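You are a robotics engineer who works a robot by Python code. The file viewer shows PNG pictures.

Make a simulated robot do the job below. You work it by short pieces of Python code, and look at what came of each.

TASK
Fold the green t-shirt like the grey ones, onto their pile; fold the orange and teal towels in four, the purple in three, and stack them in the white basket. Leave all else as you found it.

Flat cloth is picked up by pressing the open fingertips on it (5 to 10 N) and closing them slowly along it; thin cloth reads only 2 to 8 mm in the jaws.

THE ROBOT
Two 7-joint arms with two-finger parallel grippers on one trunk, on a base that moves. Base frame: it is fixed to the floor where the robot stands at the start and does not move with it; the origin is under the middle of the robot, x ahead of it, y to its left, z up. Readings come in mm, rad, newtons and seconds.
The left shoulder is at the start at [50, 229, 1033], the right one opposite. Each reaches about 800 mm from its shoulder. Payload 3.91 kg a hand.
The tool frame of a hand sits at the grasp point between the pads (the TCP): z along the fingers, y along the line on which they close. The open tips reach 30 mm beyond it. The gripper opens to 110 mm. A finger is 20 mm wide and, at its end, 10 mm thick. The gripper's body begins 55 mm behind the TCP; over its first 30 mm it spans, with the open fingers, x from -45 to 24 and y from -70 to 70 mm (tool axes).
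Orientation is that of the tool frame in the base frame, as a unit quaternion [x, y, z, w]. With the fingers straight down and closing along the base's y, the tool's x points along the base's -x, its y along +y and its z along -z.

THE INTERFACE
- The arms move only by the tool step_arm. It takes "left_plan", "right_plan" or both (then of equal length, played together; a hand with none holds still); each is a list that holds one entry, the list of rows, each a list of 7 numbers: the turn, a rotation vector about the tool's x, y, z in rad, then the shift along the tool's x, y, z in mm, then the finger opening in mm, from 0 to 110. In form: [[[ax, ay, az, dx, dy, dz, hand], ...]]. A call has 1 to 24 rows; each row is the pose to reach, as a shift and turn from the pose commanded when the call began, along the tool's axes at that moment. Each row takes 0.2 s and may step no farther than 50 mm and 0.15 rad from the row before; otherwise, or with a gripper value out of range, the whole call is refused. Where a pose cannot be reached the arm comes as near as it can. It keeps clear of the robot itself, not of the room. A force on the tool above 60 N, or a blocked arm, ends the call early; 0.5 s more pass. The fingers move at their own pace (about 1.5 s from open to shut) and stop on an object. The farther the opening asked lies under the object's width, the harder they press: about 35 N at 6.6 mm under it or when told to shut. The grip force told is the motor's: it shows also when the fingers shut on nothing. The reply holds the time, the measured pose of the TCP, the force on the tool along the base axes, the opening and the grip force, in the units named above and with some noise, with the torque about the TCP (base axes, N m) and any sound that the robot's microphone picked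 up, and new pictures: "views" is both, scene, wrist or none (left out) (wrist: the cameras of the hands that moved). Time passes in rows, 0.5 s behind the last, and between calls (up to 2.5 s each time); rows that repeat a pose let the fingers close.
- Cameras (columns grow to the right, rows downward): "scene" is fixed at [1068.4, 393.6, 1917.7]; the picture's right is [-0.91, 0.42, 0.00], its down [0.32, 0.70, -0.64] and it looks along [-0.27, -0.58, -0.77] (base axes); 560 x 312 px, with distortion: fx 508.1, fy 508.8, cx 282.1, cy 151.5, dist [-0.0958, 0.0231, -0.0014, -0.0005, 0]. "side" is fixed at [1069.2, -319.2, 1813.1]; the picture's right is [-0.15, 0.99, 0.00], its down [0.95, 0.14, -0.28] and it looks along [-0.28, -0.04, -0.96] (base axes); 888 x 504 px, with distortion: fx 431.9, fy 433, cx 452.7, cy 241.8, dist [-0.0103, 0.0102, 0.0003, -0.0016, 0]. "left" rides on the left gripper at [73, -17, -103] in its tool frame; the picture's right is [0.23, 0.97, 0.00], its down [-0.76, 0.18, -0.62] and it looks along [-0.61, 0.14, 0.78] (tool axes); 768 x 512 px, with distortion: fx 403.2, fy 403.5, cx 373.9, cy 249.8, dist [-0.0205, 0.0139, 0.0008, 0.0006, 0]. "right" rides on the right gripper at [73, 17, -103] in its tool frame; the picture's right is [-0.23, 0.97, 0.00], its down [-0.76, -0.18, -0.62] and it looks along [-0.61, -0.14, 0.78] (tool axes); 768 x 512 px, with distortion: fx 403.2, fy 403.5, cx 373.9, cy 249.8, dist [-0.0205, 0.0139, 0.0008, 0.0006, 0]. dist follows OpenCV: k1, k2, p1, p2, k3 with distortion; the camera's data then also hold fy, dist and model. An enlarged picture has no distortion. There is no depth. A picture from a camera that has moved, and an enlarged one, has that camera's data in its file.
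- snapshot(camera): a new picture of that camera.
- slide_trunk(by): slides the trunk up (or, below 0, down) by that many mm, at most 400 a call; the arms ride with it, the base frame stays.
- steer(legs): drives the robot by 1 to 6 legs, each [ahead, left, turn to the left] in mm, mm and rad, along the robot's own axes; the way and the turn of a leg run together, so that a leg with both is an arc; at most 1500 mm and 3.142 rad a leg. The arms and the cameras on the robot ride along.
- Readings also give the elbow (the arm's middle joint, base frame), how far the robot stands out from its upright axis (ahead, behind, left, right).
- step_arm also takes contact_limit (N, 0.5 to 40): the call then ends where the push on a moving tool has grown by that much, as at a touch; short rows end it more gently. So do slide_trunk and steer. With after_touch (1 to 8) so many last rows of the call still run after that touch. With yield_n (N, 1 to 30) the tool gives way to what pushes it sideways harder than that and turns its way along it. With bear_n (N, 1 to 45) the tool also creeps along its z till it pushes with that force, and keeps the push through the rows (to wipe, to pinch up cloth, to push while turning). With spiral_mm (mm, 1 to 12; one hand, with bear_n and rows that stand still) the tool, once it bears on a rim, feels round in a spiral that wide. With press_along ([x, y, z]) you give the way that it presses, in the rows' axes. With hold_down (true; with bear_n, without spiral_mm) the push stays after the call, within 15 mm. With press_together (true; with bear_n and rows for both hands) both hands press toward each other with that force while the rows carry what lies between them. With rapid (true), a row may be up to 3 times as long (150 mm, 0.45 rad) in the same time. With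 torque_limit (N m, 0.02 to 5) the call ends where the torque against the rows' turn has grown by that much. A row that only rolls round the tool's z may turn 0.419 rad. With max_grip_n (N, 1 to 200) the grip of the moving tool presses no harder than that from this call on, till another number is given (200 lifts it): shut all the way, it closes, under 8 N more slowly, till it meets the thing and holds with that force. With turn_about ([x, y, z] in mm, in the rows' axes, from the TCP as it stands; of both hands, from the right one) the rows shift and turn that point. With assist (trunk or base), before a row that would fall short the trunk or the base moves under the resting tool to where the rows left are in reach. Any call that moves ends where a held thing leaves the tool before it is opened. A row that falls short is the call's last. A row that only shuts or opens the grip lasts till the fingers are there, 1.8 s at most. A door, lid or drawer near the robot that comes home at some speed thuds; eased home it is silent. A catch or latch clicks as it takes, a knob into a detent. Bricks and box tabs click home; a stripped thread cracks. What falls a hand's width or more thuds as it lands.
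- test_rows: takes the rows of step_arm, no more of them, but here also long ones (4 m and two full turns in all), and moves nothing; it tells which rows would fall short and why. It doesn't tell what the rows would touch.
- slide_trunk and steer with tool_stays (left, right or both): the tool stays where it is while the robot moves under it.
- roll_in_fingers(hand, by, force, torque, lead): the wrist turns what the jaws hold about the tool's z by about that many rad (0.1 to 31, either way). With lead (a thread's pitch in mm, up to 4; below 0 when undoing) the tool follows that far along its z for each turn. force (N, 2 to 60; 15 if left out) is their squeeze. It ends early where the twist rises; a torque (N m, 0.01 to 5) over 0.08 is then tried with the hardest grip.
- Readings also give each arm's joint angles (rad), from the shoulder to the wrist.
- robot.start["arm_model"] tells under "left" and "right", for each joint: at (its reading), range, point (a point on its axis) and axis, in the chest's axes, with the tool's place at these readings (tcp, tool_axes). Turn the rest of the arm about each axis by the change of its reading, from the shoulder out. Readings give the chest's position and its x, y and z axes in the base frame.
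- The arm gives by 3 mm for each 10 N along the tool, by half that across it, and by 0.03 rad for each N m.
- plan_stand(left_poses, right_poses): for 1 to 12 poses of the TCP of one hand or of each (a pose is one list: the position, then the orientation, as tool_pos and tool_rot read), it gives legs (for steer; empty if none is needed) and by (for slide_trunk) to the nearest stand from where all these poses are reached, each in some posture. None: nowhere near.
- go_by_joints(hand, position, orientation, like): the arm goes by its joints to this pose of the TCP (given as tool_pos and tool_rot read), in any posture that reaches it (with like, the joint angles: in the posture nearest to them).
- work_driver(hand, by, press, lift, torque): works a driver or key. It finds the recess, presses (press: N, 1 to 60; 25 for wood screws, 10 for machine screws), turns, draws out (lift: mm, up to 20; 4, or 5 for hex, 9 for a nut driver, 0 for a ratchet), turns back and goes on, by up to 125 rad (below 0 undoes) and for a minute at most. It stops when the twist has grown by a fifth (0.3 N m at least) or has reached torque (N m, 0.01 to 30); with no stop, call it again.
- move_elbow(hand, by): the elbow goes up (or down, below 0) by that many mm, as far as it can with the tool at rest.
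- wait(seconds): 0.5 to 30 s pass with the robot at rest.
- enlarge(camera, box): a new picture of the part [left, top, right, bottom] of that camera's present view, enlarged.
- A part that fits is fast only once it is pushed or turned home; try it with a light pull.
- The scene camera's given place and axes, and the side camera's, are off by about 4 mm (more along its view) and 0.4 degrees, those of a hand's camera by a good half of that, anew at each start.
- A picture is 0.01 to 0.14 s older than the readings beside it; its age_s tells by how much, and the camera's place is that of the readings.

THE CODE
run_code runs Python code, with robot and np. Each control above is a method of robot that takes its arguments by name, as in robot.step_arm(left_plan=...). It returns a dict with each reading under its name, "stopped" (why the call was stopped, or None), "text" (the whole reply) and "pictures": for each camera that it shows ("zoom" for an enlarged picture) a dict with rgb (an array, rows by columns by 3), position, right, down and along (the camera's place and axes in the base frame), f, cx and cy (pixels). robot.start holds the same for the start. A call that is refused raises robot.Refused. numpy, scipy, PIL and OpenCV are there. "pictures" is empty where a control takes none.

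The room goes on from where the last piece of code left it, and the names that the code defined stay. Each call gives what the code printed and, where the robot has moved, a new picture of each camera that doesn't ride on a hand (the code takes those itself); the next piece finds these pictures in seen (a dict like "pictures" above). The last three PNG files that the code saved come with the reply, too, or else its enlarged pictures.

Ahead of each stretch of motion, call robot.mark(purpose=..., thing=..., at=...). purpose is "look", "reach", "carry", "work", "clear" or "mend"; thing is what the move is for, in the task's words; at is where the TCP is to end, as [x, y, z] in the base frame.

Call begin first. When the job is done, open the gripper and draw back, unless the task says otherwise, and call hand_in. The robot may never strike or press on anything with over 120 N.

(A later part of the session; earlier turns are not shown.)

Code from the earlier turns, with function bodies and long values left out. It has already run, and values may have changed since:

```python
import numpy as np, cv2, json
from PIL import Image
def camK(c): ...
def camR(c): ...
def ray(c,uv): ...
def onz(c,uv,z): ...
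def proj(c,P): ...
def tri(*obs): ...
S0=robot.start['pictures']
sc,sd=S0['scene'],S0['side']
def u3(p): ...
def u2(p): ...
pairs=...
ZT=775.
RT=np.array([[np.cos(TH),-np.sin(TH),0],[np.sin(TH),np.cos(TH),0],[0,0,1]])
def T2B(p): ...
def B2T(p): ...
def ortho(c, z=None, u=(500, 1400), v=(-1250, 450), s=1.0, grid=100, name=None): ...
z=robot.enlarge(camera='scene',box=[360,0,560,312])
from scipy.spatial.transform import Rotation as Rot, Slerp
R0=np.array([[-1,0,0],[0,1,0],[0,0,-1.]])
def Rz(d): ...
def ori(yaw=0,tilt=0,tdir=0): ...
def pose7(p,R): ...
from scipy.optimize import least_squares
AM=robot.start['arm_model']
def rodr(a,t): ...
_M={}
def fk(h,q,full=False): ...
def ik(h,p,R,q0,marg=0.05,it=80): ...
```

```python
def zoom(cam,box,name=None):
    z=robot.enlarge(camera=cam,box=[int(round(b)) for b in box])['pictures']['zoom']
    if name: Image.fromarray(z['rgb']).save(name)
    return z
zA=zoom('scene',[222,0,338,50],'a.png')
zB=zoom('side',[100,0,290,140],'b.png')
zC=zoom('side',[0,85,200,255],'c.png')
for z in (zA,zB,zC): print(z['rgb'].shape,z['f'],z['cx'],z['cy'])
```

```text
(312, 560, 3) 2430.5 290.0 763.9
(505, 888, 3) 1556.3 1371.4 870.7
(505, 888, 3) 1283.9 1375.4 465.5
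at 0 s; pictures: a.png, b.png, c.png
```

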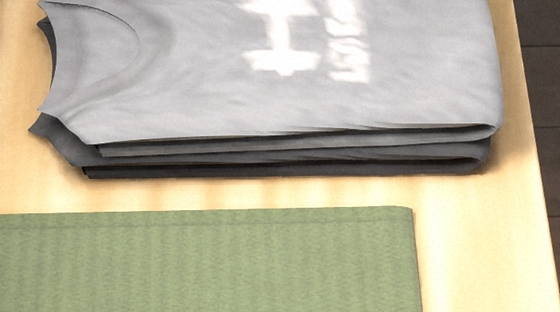

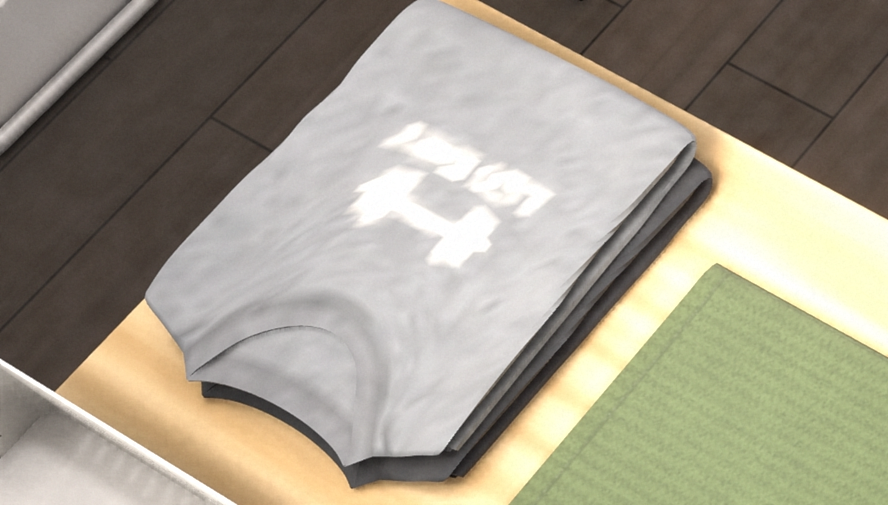

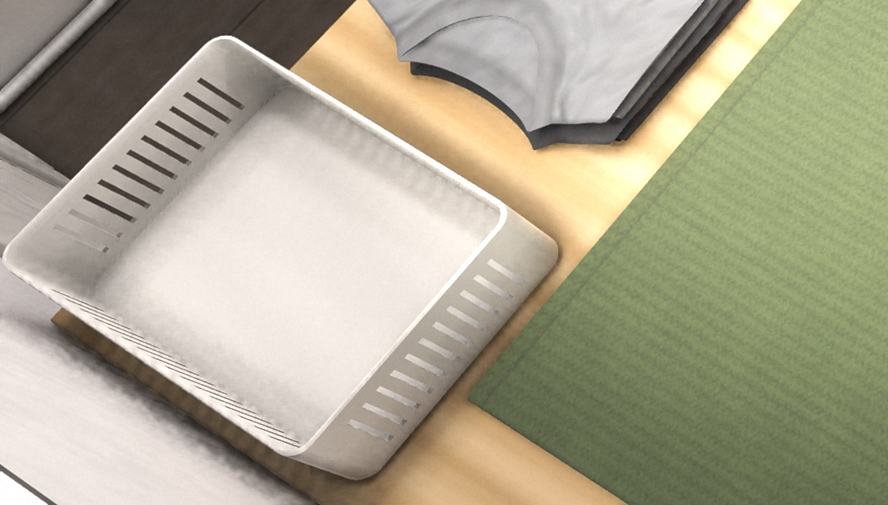

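```python
for a,b in [((39,110),(350,465)),((88,144),(440,455)),((500,123),(694,140)),((29,130),(352,488)),((408,206),(716,264))]:
    P,e=tri((zA,a),(zB,b));print(B2T(P),e)
for z in (815,):
    print(B2T(onz(zB,np.array([(350,465),(440,455),(694,140),(420,0),(146,296),(188,379)]),z)))
zD=zoom('scene',[125,0,225,45],'a.png')
for z in (850,860,870,880):
    print(z,B2T(onz(zC,np.array([(505,207),(298,455),(3,262),(222,36)]),z)))
print(B2T(onz(zC,np.array([(558,255),(365,480)]),775)))
```

```text
[ 977.6 -857.5  781.2] [1.1, 1.1]
[ 937.6 -796.7  791.5] [1.6, 1.6]
[ 618.7 -807.8  795.2] [1.1, 1.1]
[ 988.3 -867.4  755.4] [1.5, 1.5]
[ 692.6 -740.2  771. ] [0.3, 0.3]
[[  982.9  -824.7   815. ]
 [  942.8  -774.4   815. ]
 [  629.3  -788.7   815. ]
 [  636.  -1059.8   815. ]
 [  953.8 -1051.6   815. ]
 [  990.5  -974.8   815. ]]
850 [[ 1053.5  -763.2   850. ]
 [ 1300.2  -755.4   850. ]
 [ 1304.6 -1080.8   850. ]
 [ 1056.7 -1084.2   850. ]]
860 [[ 1054.   -754.    860. ]
 [ 1298.2  -746.3   860. ]
 [ 1302.5 -1068.3   860. ]
 [ 1057.2 -1071.8   860. ]]
870 [[ 1054.6  -744.9   870. ]
 [ 1296.2  -737.3   870. ]
 [ 1300.5 -1055.9   870. ]
 [ 1057.8 -1059.3   870. ]]
880 [[ 1055.2  -735.8   880. ]
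 [ 1294.2  -728.2   880. ]
 [ 1298.5 -1043.5   880. ]
 [ 1058.3 -1046.8   880. ]]
[[1060.3 -759.6  775. ]
 [1301.9 -759.4  775. ]]
at 0 s; pictures: a.png
```

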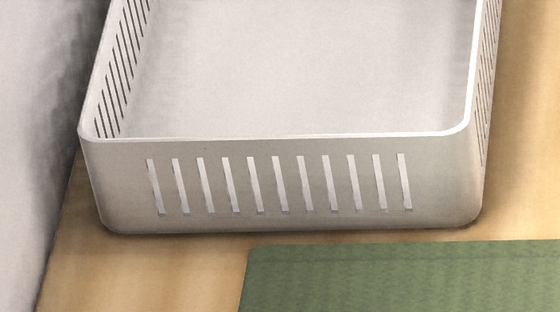

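```python
from scipy.interpolate import PchipInterpolator
ST=dict(robot.start)
HS=('left','right')
CMD={h:[B2T(ST[h+'_tool_pos']),RT.T@R0] for h in HS}
WID={h:110. for h in HS}
def meas(h): return B2T(ST[h+'_tool_pos']),RT.T@Rot.from_quat(ST[h+'_tool_rot']).as_matrix()
def chest():
    A=np.array(ST['chest axes'],float).T; u_,s_,v_=np.linalg.svd(A)
    return B2T(ST['chest position']),RT.T@(u_@v_)
def basepose():
    p,R=chest(); return np.array([p[0],p[1],np.degrees(np.arctan2(R[1,0],R[0,0]))])
def upd(r):
    for k,v in r.items():
        if k not in('pictures',): ST[k]=v
def status():
    print('t',ST['time_s'],'stopped:',ST.get('stopped'),'| base',basepose(),'chest z',ST['chest position'][2])
    for h in HS:
        p,R=meas(h)
        print(' ',h,p,'z-axis',np.round(R[:,2],2).tolist(),'w',ST[h+'_width'],'grip',ST[h+'_grip_force'],'F',B2T(ST[h+'_ft_force']),'elbow',B2T(ST[h+'_elbow']),'q',np.round(ST[h+'_joint angles'],2).tolist())
    known=('time_s','left_','right_','trunk travel','robot x','stands out','chest ')
    for l in ST['text'].split('\n'):
        if not l.startswith(known): print('  >',l)
def resync(h,p=None,R=None):
    pm,Rm=meas(h)
    CMD[h][0]=pm if (p is None or np.linalg.norm(p-pm)>2.5) else p
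    CMD[h][1]=Rm if (R is None or Rot.from_matrix(R@Rm.T).magnitude()>0.025) else R
def torows(h,poses):
    pc,Rc=CMD[h]
    return [[float(x) for x in np.r_[Rot.from_matrix(Rc.T@R).as_rotvec(),Rc.T@(np.array(p)-pc),np.clip(w,0,110)]] for p,R,w in poses]
def K(p=None,R=None,w=None): return (None if p is None else np.array(p,float),R,w)
def plan(keys,step=42,rstep=0.125,n=None,start=None,ease=2.0):
    """keys: {hand:[K,...]} of equal length -> {hand:[(p,R,w) per row]} on a smooth path"""
    full={}
    for h,ks in keys.items():
        cur=(CMD[h][0],CMD[h][1],WID[h]) if start is None else start[h]; L=[cur]
        for p,R,w in ks:
            cur=(cur[0] if p is None else p,cur[1] if R is None else R,cur[2] if w is None else w);L.append(cur)
        full[h]=L
    m=len(next(iter(full.values())))
    d=[max(max(np.linalg.norm(L[i+1][0]-L[i][0])/step,Rot.from_matrix(L[i+1][1]@L[i][1].T).magnitude()/rstep,abs(L[i+1][2]-L[i][2])/16,0.2) for L in full.values()) for i in range(m-1)]
    s=np.r_[0,np.cumsum(d)]
    N=n or int(np.ceil(s[-1]+ease))
    while True:
        tt=np.arange(N)+0.5; vel=np.minimum(1,np.minimum(tt,N-tt)/max(ease,1e-3)); ss=np.minimum(np.cumsum(vel)/vel.sum()*s[-1],s[-1])
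        out={};ok=True
        for h,L in full.items():
            P=PchipInterpolator(s,np.array([l[0] for l in L]))(ss); W=np.interp(ss,s,[l[2] for l in L])
            Rs=Slerp(s,Rot.from_matrix(np.array([l[1] for l in L])))(ss).as_matrix()
            out[h]=list(zip(P,Rs,W))
            PP=np.r_[[L[0][0]],P];RR=np.r_[[L[0][1]],Rs]
            if np.linalg.norm(np.diff(PP,axis=0),axis=1).max()>49 or max(Rot.from_matrix(RR[i+1]@RR[i].T).magnitude() for i in range(N))>0.143: ok=False
        if ok: return out
        N+=1
def cat(*pls): return {h:sum([list(p[h]) for p in pls],[]) for h in pls[0]}
def last(pl): return {h:v[-1] for h,v in pl.items()}
def hold(pl,n): return {h:list(v)+[v[-1]]*n for h,v in pl.items()}
def test(pl):
    N=len(next(iter(pl.values()))); idx=list(range(N)) if N<=24 else [int(round(x)) for x in np.linspace(0,N-1,24)]
    r=robot.test_rows(**{h+'_plan':[torows(h,[v[i] for i in idx])] for h,v in pl.items()}); print('test(%d rows):'%N,r['text']); return r
PIC={}
def run(pl,quiet=False,**kw):
    N=len(next(iter(pl.values()))); nc=int(np.ceil(N/24)); cuts=[int(round(x)) for x in np.linspace(0,N,nc+1)]
    for a,b in zip(cuts[:-1],cuts[1:]):
        r=robot.step_arm(**{h+'_plan':[torows(h,v[a:b])] for h,v in pl.items()},**kw); upd(r); PIC.update(r['pictures'])
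        for h,v in pl.items():
            WID[h]=float(v[b-1][2]); resync(h,None if (r['stopped'] or 'bear_n' in kw) else v[b-1][0],v[b-1][1])
        if r['stopped']: break
    if not quiet or r['stopped']: status()
    return r
def mark(purpose,thing,at): robot.mark(purpose=purpose,thing=thing,at=[float(round(x)) for x in T2B(at)])
def leg_to(frm,to):
    ph=np.radians(to[2]-frm[2]); d=Rz(-frm[2])[:2,:2]@(np.array(to[:2])-np.array(frm[:2]))
    if abs(ph)>1e-4:
        V=np.array([[np.sin(ph),-(1-np.cos(ph))],[1-np.cos(ph),np.sin(ph)]])/ph; d=np.linalg.solve(V,d)
    return [float(d[0]),float(d[1]),float(ph)]
def drive(*tos,**kw):
    b0=basepose(); legs=[];f=b0
    for t in tos: legs.append(leg_to(f,t));f=np.array(t,float)
    r=robot.steer(legs=legs,**kw); upd(r); b1=basepose()
    for h in HS:
        stay=kw.get('tool_stays') in(h,'both')
        resync(h,None,CMD[h][1] if stay else Rz(b1[2]-b0[2])@CMD[h][1])
    status(); return r
def trunk(by,**kw):
    r=robot.slide_trunk(by=float(by),**kw); upd(r)
    for h in HS: resync(h,None,CMD[h][1])
    status(); return r
def ride(h,to):
    b=basepose(); p=CMD[h][0]-np.r_[b[:2],0]; return Rz(to[2]-b[2])@p+np.r_[to[0],to[1],0]
def reach(h,poses,base,cz,q0=None,verbose=True):
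    q=np.array(ST[h+'_joint angles'] if q0 is None else q0); Rb=Rz(base[2]); o=np.array([base[0],base[1],cz]); res=[]
    for p,R in poses:
        q,ep,er=ik(h,Rb.T@(np.array(p,float)-o),Rb.T@R,q)
        if ep>1 or er>0.01:
            rg=np.random.default_rng(0);best=(q,ep,er)
            for _ in range(12):
                m=_M[h]['rng'];c=ik(h,Rb.T@(np.array(p,float)-o),Rb.T@R,rg.uniform(m[:,0],m[:,1]))
                if c[1]+300*c[2]<best[1]+300*best[2]-1:best=c
            tag='(other posture)';q,ep,er=best
        else: tag=''
        pts=fk(h,q,True)[2]
        if verbose: print(h,np.array(p),'err',round(ep,1),round(er,2),'q',np.round(q,2).tolist(),'elbow',Rb@pts[3]+o,'d',round(np.linalg.norm(pts[5]-pts[1])),tag)
        res.append((q,ep,er))
    return res
status()
b=(220,-480,0)
reach('left',[((607,-215,808),ori()),((422,-230,830),ori(0,0)),((621,-230,970),ori())],b,1160)
reach('right',[((706,-700,808),ori()),((521,-715,830),ori(0,0)),((621,-715,890),ori())],b,1160)
b=(440,-480,0)
reach('left',[((621,-230,970),ori()),((820,-230,815),ori(0,-40))],b,1160)
reach('right',[((621,-715,890),ori()),((721,-715,815),ori(0,-40))],b,1160)
```

```text
t 0.0 stopped: None | base [-0.  -0.2 22.6] chest z 1032.6
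  left [ 402.4  115.4 1033.5] z-axis [0.01, 0.01, -1.0] w 110.0 grip 0.0 F [0. 0. 0.] elbow [ 209.1  340.4 1178.1] q [2.06, 0.08, -1.58, 1.38, 2.04, -1.7, 1.33]
  right [ 445.4 -238.6  944. ] z-axis [0.01, 0.01, -1.0] w 110.0 grip 0.0 F [0. 0. 0.] elbow [ 249.1 -468.1 1117.9] q [0.24, 1.84, -0.03, 2.13, -1.23, 1.59, -2.62]
left [ 607 -215  808] err 0.0 0.0 q [1.53, 0.99, -2.08, 1.95, 1.33, -1.08, 1.02] elbow [ 453.8   -1.1 1143.5] d 376 
left [ 422 -230  830] err 26.7 0.04 q [1.46, 1.23, -2.23, 2.46, 0.96, -1.16, 1.37] elbow [ 386.4   35.9 1135.2] d 241 (other posture)
left [ 621 -230  970] err 0.0 0.0 q [1.87, 1.03, -1.93, 2.05, 1.66, -1.41, 0.98] elbow [ 439.5    5.3 1205.3] d 352 
right [ 706 -700  808] err 0.0 0.0 q [0.63, 0.48, -0.63, 1.54, -2.41, 1.81, -2.59] elbow [ 447.2 -842.7  942.6] d 465 (other posture)
right [ 521 -715  830] err 0.0 0.0 q [0.14, 0.78, -0.47, 2.29, -2.34, 1.89, -2.3] elbow [ 318.2 -921.6  938.6] d 288 
right [ 621 -715  890] err 0.1 0.0 q [0.61, 0.75, -0.63, 2.01, -2.12, 1.96, -2.31] elbow [ 418.1 -911.5  976.7] d 360 
left [ 621 -230  970] err 77.5 0.16 q [1.72, 1.35, -1.75, 2.46, 1.72, -1.57, 1.11] elbow [ 577.3   47.  1169.7] d 241 (other posture)
left [ 820 -230  815] err 0.0 0.0 q [1.37, 0.7, -1.91, 1.39, 1.94, -1.63, 0.64] elbow [ 733.6  -66.9 1103. ] d 495 
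right [ 621 -715  890] err 65.1 0.13 q [0.35, 1.1, -0.76, 2.46, -2.01, 1.75, -2.01] elbow [ 555.3 -979.4 1021.7] d 241 (other posture)
right [ 721 -715  815] err 0.0 0.0 q [0.66, 0.84, -1.04, 1.82, -1.63, 1.96, -2.21] elbow [ 632.5 -927.4  991.2] d 406
at 0 s; pictures: none, as the robot has not moved
```

```python
B=(120,-470,0)
mark('reach','green t-shirt',(608,-213,825))
drive(B)
pl=plan({'left':[K((590,-260,900),ori(),55),K((608,-213,826),ori(),44)],'right':[K((690,-725,880),ori(),55),K((707,-700,826),ori(),44)]})
test(pl)
```

```text
t 4.8 stopped: None | base [ 121.8 -467.4    0.3] chest z 1032.6
  left [ 538.1 -513.2 1033.5] z-axis [0.01, 0.0, -1.0] w 110.0 grip 0.0 F [-0.   0.1 -0.1] elbow [ 444.5 -231.9 1177.9] q [2.06, 0.08, -1.58, 1.38, 2.04, -1.7, 1.33]
  right [ 443.3 -856.8  944.2] z-axis [0.01, 0.01, -1.0] w 110.0 grip 0.1 F [ 0.1 -0.1  0.1] elbow [ 174.8 -995.3 1117.9] q [0.24, 1.84, -0.03, 2.13, -1.23, 1.59, -2.62]
test(13 rows): right hand would fall short: row 10, 11, 12, 13 (row 10: joint 1, 2 at its end (1 is at the shoulder); short by 8.0 mm and 0.0 rad; another posture of the arm reaches the last pose; with assist the robot looks for a place from which the rows are in reach)
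at 5 s; pictures: scene, side
```

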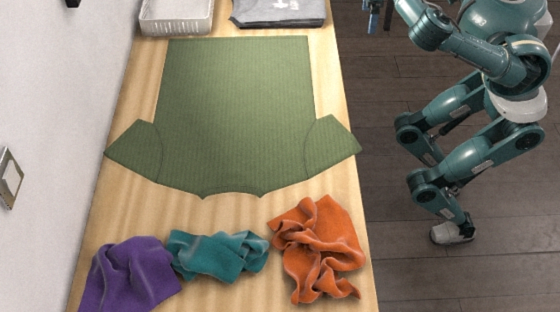

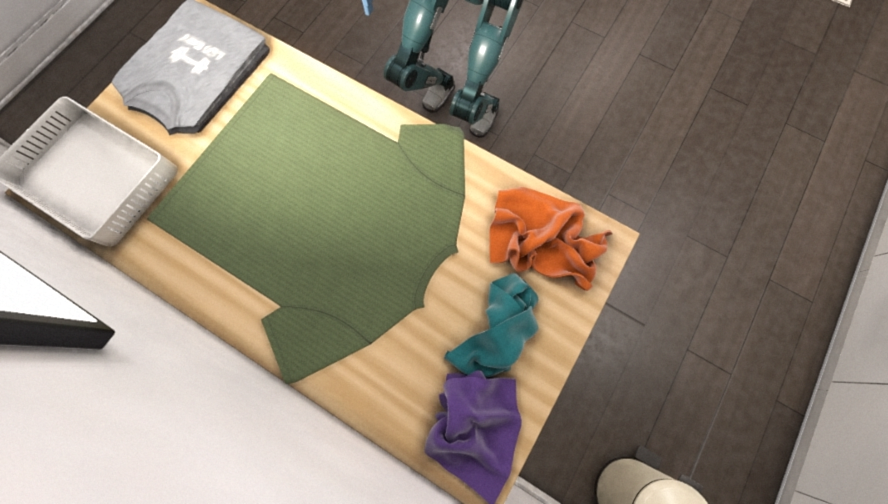

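```python
b=basepose()
res=reach('right',[((700,-702,865),ori())],b,1033,q0=[1.3,0.5,-1.3,1.3,1.2,-1.3,0.6])
q=res[0][0]
mark('reach','green t-shirt',(707,-700,826))
p7=pose7((700,-702,865),ori())
r=robot.go_by_joints(hand='right',position=p7[:3],orientation=p7[3:],like=[float(x) for x in q]); upd(r); resync('right',np.array((700,-702,865.)),ori()); status()
pl=plan({'left':[K((590,-260,900),ori(),55),K((608,-213,826),ori(),44)],'right':[K((705,-701,850),ori(),55),K((707,-700,826),ori(),44)]})
test(pl)
```

```text
right [ 700 -702  865] err 0.1 0.0 q [1.46, 0.58, -1.29, 1.19, 1.4, -1.74, 0.59] elbow [ 442.1 -849.5 1008.4] d 527 
t 9.8 stopped: None | base [ 121.8 -467.7    0.3] chest z 1032.5
  left [ 538.1 -513.6 1033.4] z-axis [0.01, 0.0, -1.0] w 110.0 grip 0.0 F [-0.1  0.1 -0.1] elbow [ 444.5 -231.9 1177.9] q [2.06, 0.08, -1.58, 1.38, 2.04, -1.7, 1.33]
  right [ 700.  -701.9  865.3] z-axis [-0.0, -0.0, -1.0] w 110.0 grip 0.0 F [0.1 0.3 0.1] elbow [ 442.7 -850.2 1013.9] q [1.48, 0.58, -1.33, 1.19, 1.43, -1.72, 0.58]
test(12 rows): every row is in reach
at 10 s; pictures: scene, side
```

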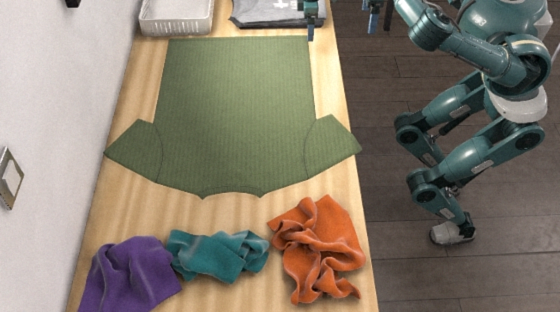

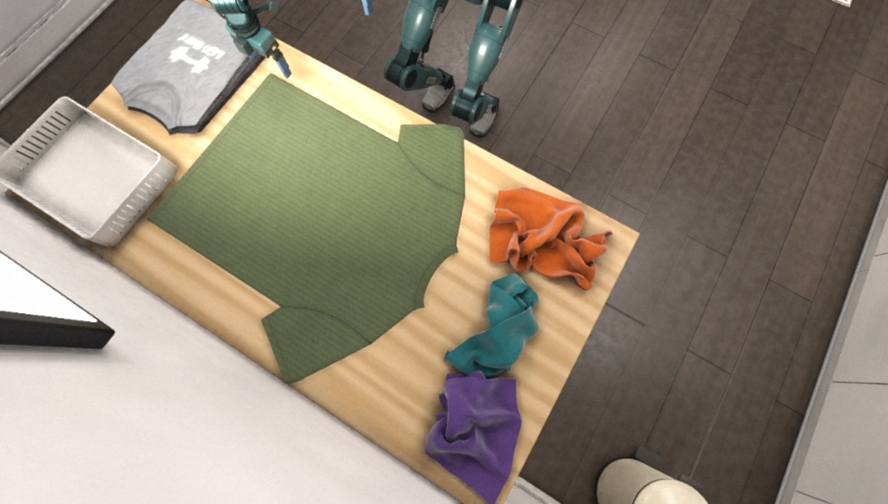

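```python
r=run(pl,views='wrist')
def tips(h,w=None):
    p,R=meas(h); w=ST[h+'_width'] if w is None else w; out=[]
    for s in(-1,1):
        out.append([p+R@np.array([x,s*(w/2+y),30]) for x,y in((-10,0),(10,0),(10,10),(-10,10))])
    return np.array(out)
def handview(h,name=None,z=None,c=None):
    c=c or robot.snapshot(camera=h)['pictures'][h]; PIC[h]=c; im=np.ascontiguousarray(c['rgb']).copy()
    for f in tips(h):
        uv=proj(c,T2B(f)); cv2.polylines(im,[np.round(uv).astype(np.int32)],True,(255,255,0),1)
        g=f.copy(); g[:,2]=ZT+3 if z is None else z
        uv=proj(c,T2B(g)); cv2.polylines(im,[np.round(uv).astype(np.int32)],True,(255,0,0),1)
    im=im[::-1,::-1]
    if name: Image.fromarray(im).save(name)
    return im
def both(name='w.png',z=None):
    Image.fromarray(np.hstack([handview('left',z=z),handview('right',z=z)])).save(name)
both()
```

```text
t 12.8 stopped: None | base [ 120.3 -468.1    0.3] chest z 1033.2
  left [ 606.9 -212.8  832.6] z-axis [0.01, 0.0, -1.0] w 43.5 grip 0.0 F [-1.9 -1.1 10.3] elbow [ 383.9  -14.6 1060. ] q [1.72, 0.86, -1.8, 1.68, 1.64, -1.43, 0.8]
  right [ 706.7 -700.4  831.7] z-axis [0.0, 0.01, -1.0] w 45.4 grip 0.0 F [-0.3 -1.2  9.4] elbow [ 443.5 -844.4  998. ] q [1.42, 0.56, -1.34, 1.14, 1.4, -1.65, 0.56]
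  > left joints allow a turn about the tool's z of: [3.665, -2.094]
  > right joints allow a turn about the tool's z of: [2.443, -3.491]
at 13 s; pictures: scene, side, w.png
```

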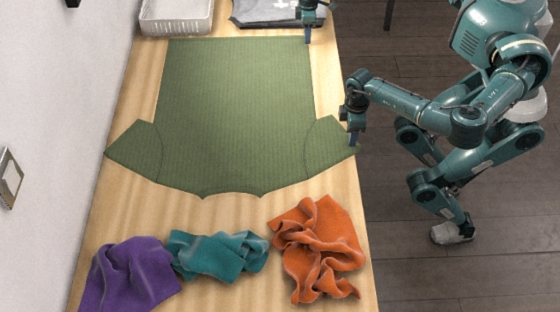

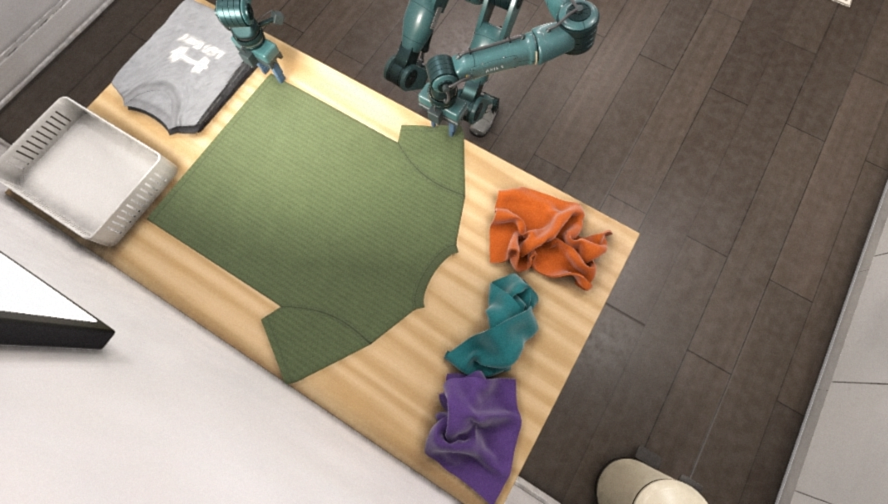

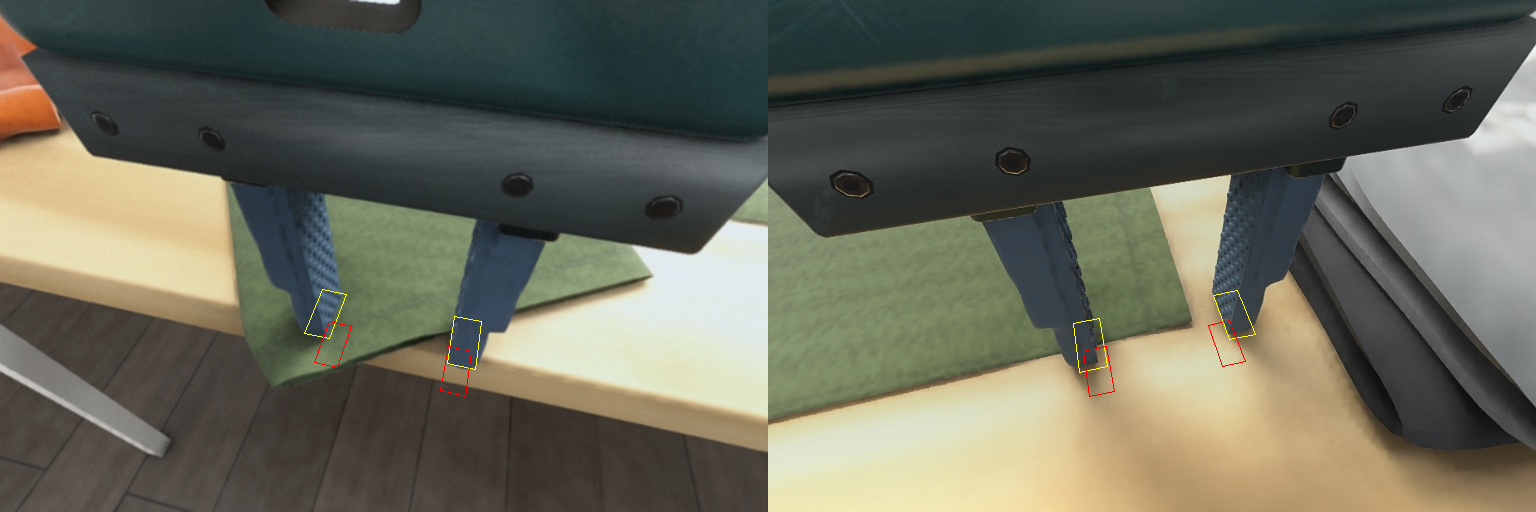

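```python
ZT=800.
cl,cr=PIC['left'],PIC['right']
print('sleeve low',B2T(onz(cl,(115,236),ZT+3)),'tip',B2T(onz(cl,(767-274,511-387),ZT-3)))
print('table edge',B2T(onz(cl,np.array([(767-5,511-272),(767-760,511-425)]),ZT)))
print('hem',B2T(onz(cr,(343,185),ZT+2)),'edge',B2T(onz(cr,(767-3,511-416),ZT+2)))
ZS={}
ims=[]
for cam,h in(('side','left'),('side','right'),('scene','left'),('scene','right')):
    c=S0[cam]; p=tips(h).reshape(-1,3).mean(0); uv=proj(c,T2B(p)); hw=(74,42) if cam=='side' else (47,26)
    z=zoom(cam,[uv[0]-hw[0],max(0,uv[1]-hw[1]),uv[0]+hw[0],max(0,uv[1]-hw[1])+2*hw[1]]); ZS[cam,h]=z
    im=np.ascontiguousarray(z['rgb']).copy()
    for f in tips(h):
        q=proj(z,T2B(f)); cv2.polylines(im,[np.round(q).astype(np.int32)],True,(255,255,0),1); print(cam,h,q.mean(0))
    ims.append(im)
Image.fromarray(np.vstack(ims[:2])).save('a.png');Image.fromarray(np.vstack(ims[2:])).save('b.png')
```

```text
sleeve low [ 655.3 -311.8  803. ] tip [ 577.1 -176.7  797. ]
table edge [[ 596.4  -45.6  800. ]
 [ 600.4 -337.7  800. ]]
hem [ 705.1 -710.9  802. ] edge [ 704.9 -567.7  802. ]
side left [390.5 226.8]
side left [494.3 282.6]
side right [394.  227.1]
side right [489.8 280.4]
scene left [271.7 118.1]
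scene left [284.6 198.5]
scene right [275.1 129.9]
scene right [280.6 186.2]
at 13 s; pictures: a.png, b.png
```

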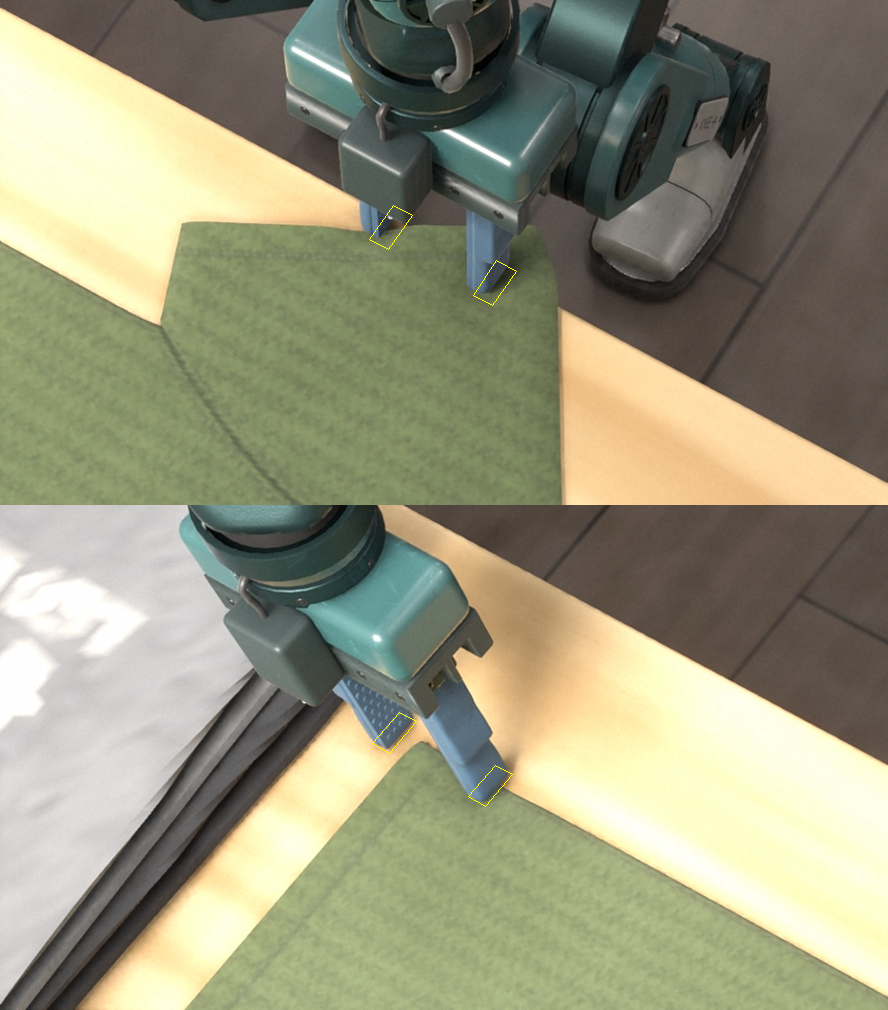

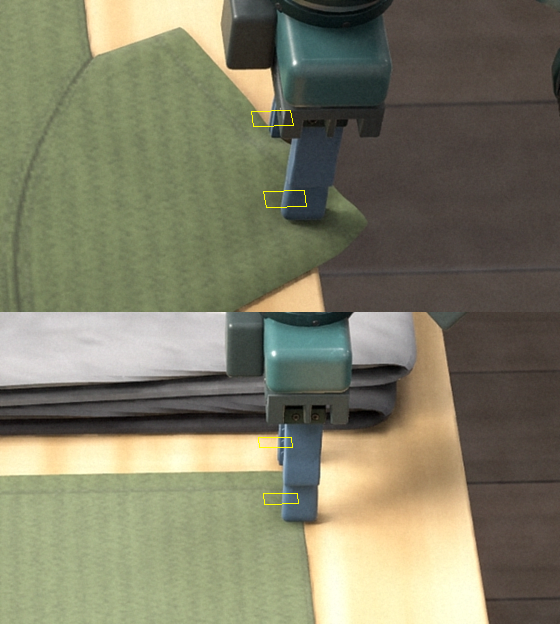

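```python
def corr(c,x):
    d=dict(c); R=Rot.from_rotvec(x[:3]).as_matrix(); R0_=camR(c)
    d['right'],d['down'],d['along']=R@R0_[0],R@R0_[1],R@R0_[2]; d['position']=np.array(c['position'])+x[3:6]; return d
tl,tr=tips('left').mean(1),tips('right').mean(1)
fobs=[('side',ZS['side','left'],(488,273),tl[1]),('side',ZS['side','right'],(392,222+6),tr[0]),('side',ZS['side','right'],(487,277),tr[1]),
      ('scene',ZS['scene','left'],(303,212),tl[1]),('scene',ZS['scene','right'],(299,517-312),tr[1])]
shared=[((sc,u3(a)),(sd,u2(b))) for k,(a,b) in pairs.items() if k not in('shN','shF','slF_top')]
shared+=[((ZS['scene','left'],(180,28)),(ZS['side','left'],(183,222))),((ZS['scene','left'],(93,57)),(ZS['side','left'],(161,325)))]
known=[('side',ZS['side','left'],(183,222),(655.3,-311.8,803)),('scene',ZS['scene','left'],(180,28),(655.3,-311.8,803)),('side',zB,(716,264),(705.1,-710.9,802)),('scene',zA,(410,206),(705.1,-710.9,802))]
def resid(x):
    X={'scene':x[:6],'side':x[6:]}; r=[x[:3]/0.007,x[3:6]/5,x[6:9]/0.007,x[9:]/5]
    for cam,c,uv,P in fobs+known: r.append((B2T(onz(corr(c,X[cam]),uv,P[2]))-P)[:2]/2.5)
    for (c1,a),(c2,b) in shared: r.append((onz(corr(c1,X['scene']),a,803)-onz(corr(c2,X['side']),b,803))[:2]/2.5)
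    return np.concatenate(r)
sol=least_squares(resid,np.zeros(12),x_scale=[.007]*3+[5]*3+[.007]*3+[5]*3); print(np.round(sol.x,4).tolist(),np.round(sol.fun,1))
CX={'scene':sol.x[:6],'side':sol.x[6:]}
def snap(cam): return corr(robot.snapshot(camera=cam)['pictures'][cam],CX[cam]) if cam in CX else robot.snapshot(camera=cam)['pictures'][cam]
def zoom(cam,box,name=None):
    z=robot.enlarge(camera=cam,box=[int(round(b)) for b in box])['pictures']['zoom']
    if name: Image.fromarray(z['rgb']).save(name)
    return corr(z,CX[cam]) if cam in CX else z
scC,sdC=corr(sc,CX['scene']),corr(sd,CX['side'])
for k,(a,b) in pairs.items(): print(k,B2T(onz(scC,u3(a),803)),B2T(onz(sdC,u2(b),803)))
zA_,zB_,zC_=corr(zA,CX['scene']),corr(zB,CX['side']),corr(zC,CX['side'])
for a,b in [((39,110),(350,465)),((88,144),(440,455)),((500,123),(694,140))]:
    P,e=tri((zA_,a),(zB_,b));print('pile',B2T(P),e)
print(B2T(onz(zB_,np.array([(350,465),(440,455),(694,140),(420,0),(146,296),(188,379)]),826)))
print('basket',B2T(onz(zC_,np.array([(505,207),(298,455),(3,262),(222,36)]),880)),B2T(onz(zC_,np.array([(558,255),(365,480)]),800)))
ortho(sdC,z=802,name='o1.png');
```

```text
[-0.0048, -0.002, 0.0029, 1.4035, -1.0165, 2.1038, -0.0029, -0.0019, -0.0037, 2.8339, 3.9864, 1.2527] [-0.7 -0.3  0.4  0.3 -0.2  0.4 -0.4 -0.3 -0.5  0.6  0.8  0.3  0.1 -0.1  0.5  0.9 -0.1  0.3 -0.1 -0.1 -0.3  1.8 -0.  -1.2  0.  -0.8  0.  -0.5 -0.3 -0.9 -0.2
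 -0.7 -0.  -0.   1.5 -1.1 -0.9  1.  -0.3  0.2  0.7 -0.9 -0.   0.3 -0.5  0.   0.3  0.4 -0.1  0.4]
hemN [ 705.9 -713.   803. ] [ 705.6 -711.4  803. ]
hemF [1199.6 -712.3  803. ] [1199.6 -712.2  803. ]
pitN [ 705.  -297.1  803. ] [ 700.4 -296.   803. ]
pitF [1199.6 -298.3  803. ] [1202.7 -299.8  803. ]
slN_low [ 655.2 -316.7  803. ] [ 656.1 -316.9  803. ]
slF_low [1250.8 -318.6  803. ] [1248.3 -317.2  803. ]
slF_top [1331.3 -183.4  803. ] [1331.5 -177.6  803. ]
neckN [875.5 -10.6 803. ] [875.9 -11.3 803. ]
neckF [1029.9  -10.1  803. ] [1031.    -9.7  803. ]
shN [744.  -68.6 803. ] [739.  -71.2 803. ]
shF [1163.3  -72.1  803. ] [1163.1  -68.3  803. ]
pile [ 983.5 -819.9  819.3] [0.1, 0.1]
pile [ 944.6 -762.6  827.5] [0.7, 0.7]
pile [ 634.4 -774.6  828.9] [1.6, 1.6]
[[  984.5  -813.5   826. ]
 [  945.   -763.4   826. ]
 [  634.5  -775.6   826. ]
 [  639.9 -1044.8   826. ]
 [  954.7 -1038.9   826. ]
 [  991.5  -962.8   826. ]]
basket [[ 1055.7  -735.2   880. ]
 [ 1295.6  -729.1   880. ]
 [ 1298.8 -1046.3   880. ]
 [ 1057.7 -1047.9   880. ]] [[1062.2 -737.9  800. ]
 [1298.8 -739.1  800. ]]
at 13 s; pictures: o1.png
```

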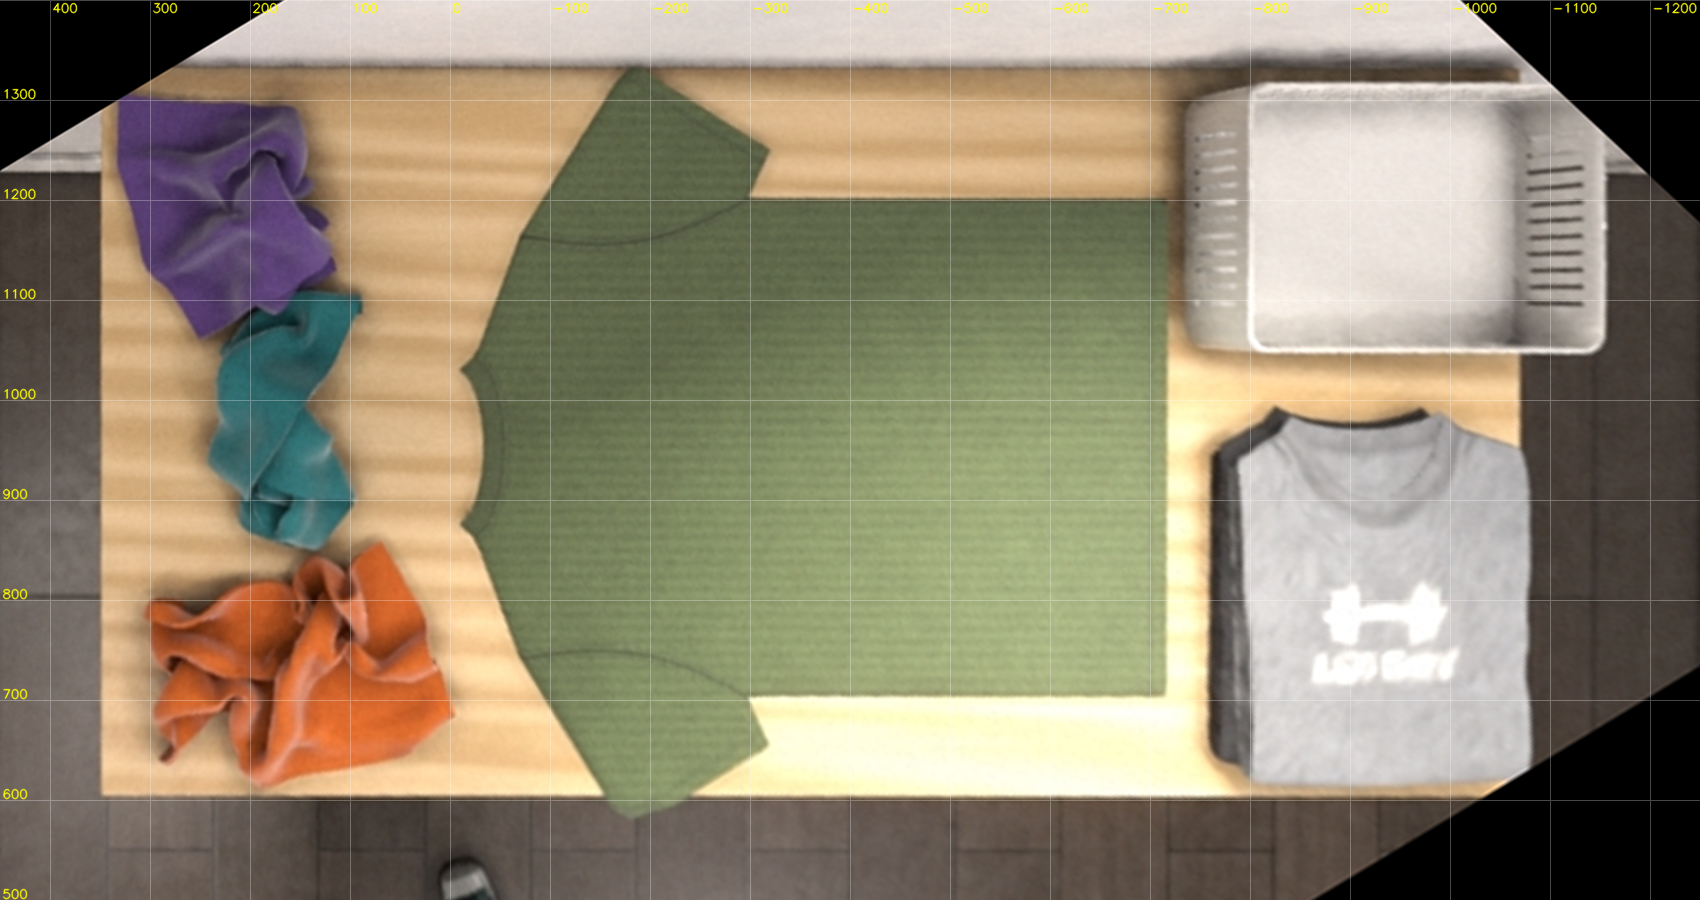

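```python
for h in HS: CMD[h][0][2]=826.   # still the commanded height: the arms are sprung against the table
mark('reach','green t-shirt',(620,-200,832))
pl=plan({'left':[K((609,-211,842),w=44),K((620,-198,842)),K((620,-198,837))],'right':[K((708,-697,842),w=44),K((718,-675,842)),K((718,-675,837))]},n=5,ease=1)
run(pl)
def pinch(hands,shift=None,F=7,npress=5,nclose=8,nhold=3,wend=0,**kw):
    pl={}
    for h in hands:
        p,R=CMD[h]; s=np.zeros(3) if not shift or h not in shift else np.array(shift[h],float); w=WID[h]
        pl[h]=[(p,R,w)]*npress+[(p+s*k/nclose,R,w+(wend-w)*k/nclose) for k in range(1,nclose+1)]+[(p+s,R,wend)]*nhold
    return run(pl,bear_n=F,**kw)
r=pinch(HS,{'left':(0,-12,0),'right':(0,18,0)})
both()
```

```text
t 14.2 stopped: None | base [ 121.8 -467.8    0.3] chest z 1033.0
  left [ 619.6 -197.2  839.1] z-axis [0.01, 0.01, -1.0] w 43.9 grip 0.0 F [-0.   0.1  0. ] elbow [ 382.9  -13.9 1061.1] q [1.72, 0.87, -1.79, 1.62, 1.66, -1.46, 0.74]
  right [ 718.6 -674.7  836.9] z-axis [-0.0, -0.0, -1.0] w 45.6 grip 0.1 F [-0.2 -0.1  0.1] elbow [ 457.3 -820.1 1006. ] q [1.46, 0.48, -1.37, 1.06, 1.41, -1.66, 0.57]
  > left joints allow a turn about the tool's z of: [3.665, -2.269]
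  > right joints allow a turn about the tool's z of: [2.443, -3.491]
t 17.8 stopped: None | base [ 120.8 -467.7    0.3] chest z 1032.9
  left [ 620.4 -208.2  833. ] z-axis [0.01, 0.0, -1.0] w 4.6 grip 6.1 F [0.2 1.9 5.8] elbow [ 389.2  -19.1 1058. ] q [1.7, 0.84, -1.79, 1.62, 1.64, -1.44, 0.76]
  right [ 718.4 -657.   833.3] z-axis [0.0, -0.01, -1.0] w 5.3 grip 6.7 F [-0.3 -2.1  6.7] elbow [ 460.2 -809.  1002. ] q [1.45, 0.44, -1.37, 1.05, 1.4, -1.65, 0.61]
  > left joints allow a turn about the tool's z of: [3.665, -2.269]
  > right joints allow a turn about the tool's z of: [2.443, -3.491]
at 18 s; pictures: scene, side, w.png
```

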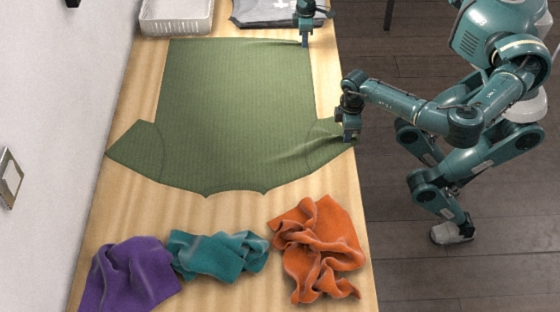

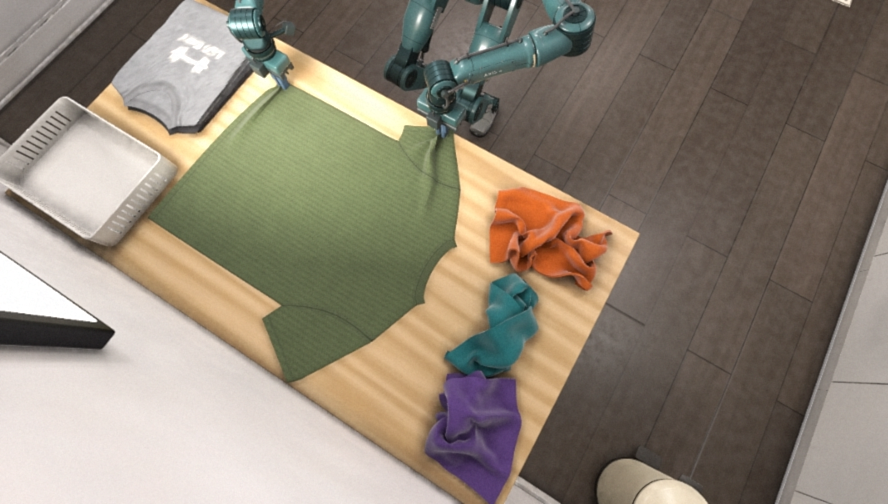

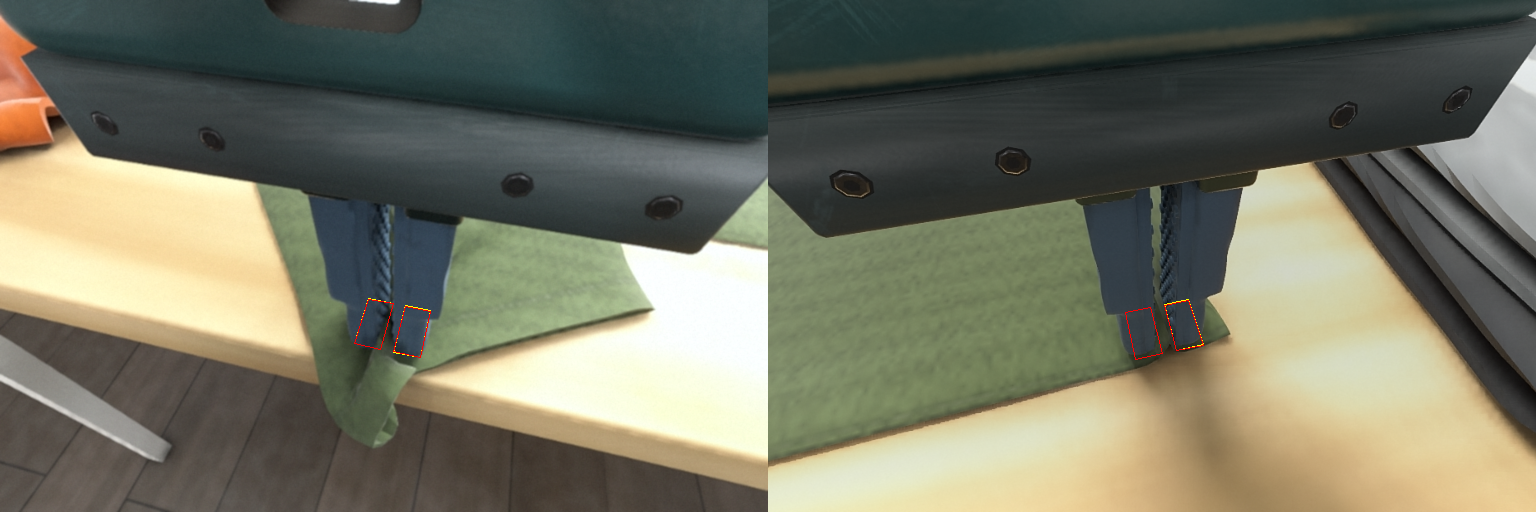

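```python
mark('work','green t-shirt',(430,-218,850))
L0=CMD['left'][0].copy();R0p=CMD['right'][0].copy()
pl=plan({'left':[K((612,-208,848)),K((432,-218,852))],'right':[K((710,-657,848)),K((532,-667,852))]},step=22)
test(pl); run(pl)
def top(cam='side',z=803,name='t.png',**kw):
    c=snap(cam); PIC[cam]=c; ortho(c,z=z,name=name,**kw); return c
top(u=(400,1350),v=(-900,200),s=1.2); both()
```

```text
test(11 rows): every row is in reach
t 20.4 stopped: None | base [ 121.7 -467.8    0.3] chest z 1032.4
  left [ 431.8 -220.7  847.2] z-axis [0.01, -0.0, -1.0] w 4.6 grip 5.6 F [ 0.4 -0.1 -0.2] elbow [ 293.    45.8 1054. ] q [1.78, 1.22, -1.78, 2.39, 1.61, -1.51, 1.17]
  right [ 532.1 -666.2  847.5] z-axis [0.0, 0.0, -1.0] w 5.3 grip 6.6 F [ 0.3  0.2 -0.1] elbow [ 382.1 -923.1  994.9] q [1.37, 0.89, -1.31, 2.01, 1.5, -1.72, 1.11]
  > left joints allow a turn about the tool's z of: [4.189, -1.745]
  > right joints allow a turn about the tool's z of: [1.92, -4.014]
at 21 s; pictures: scene, side, t.png, w.png
```

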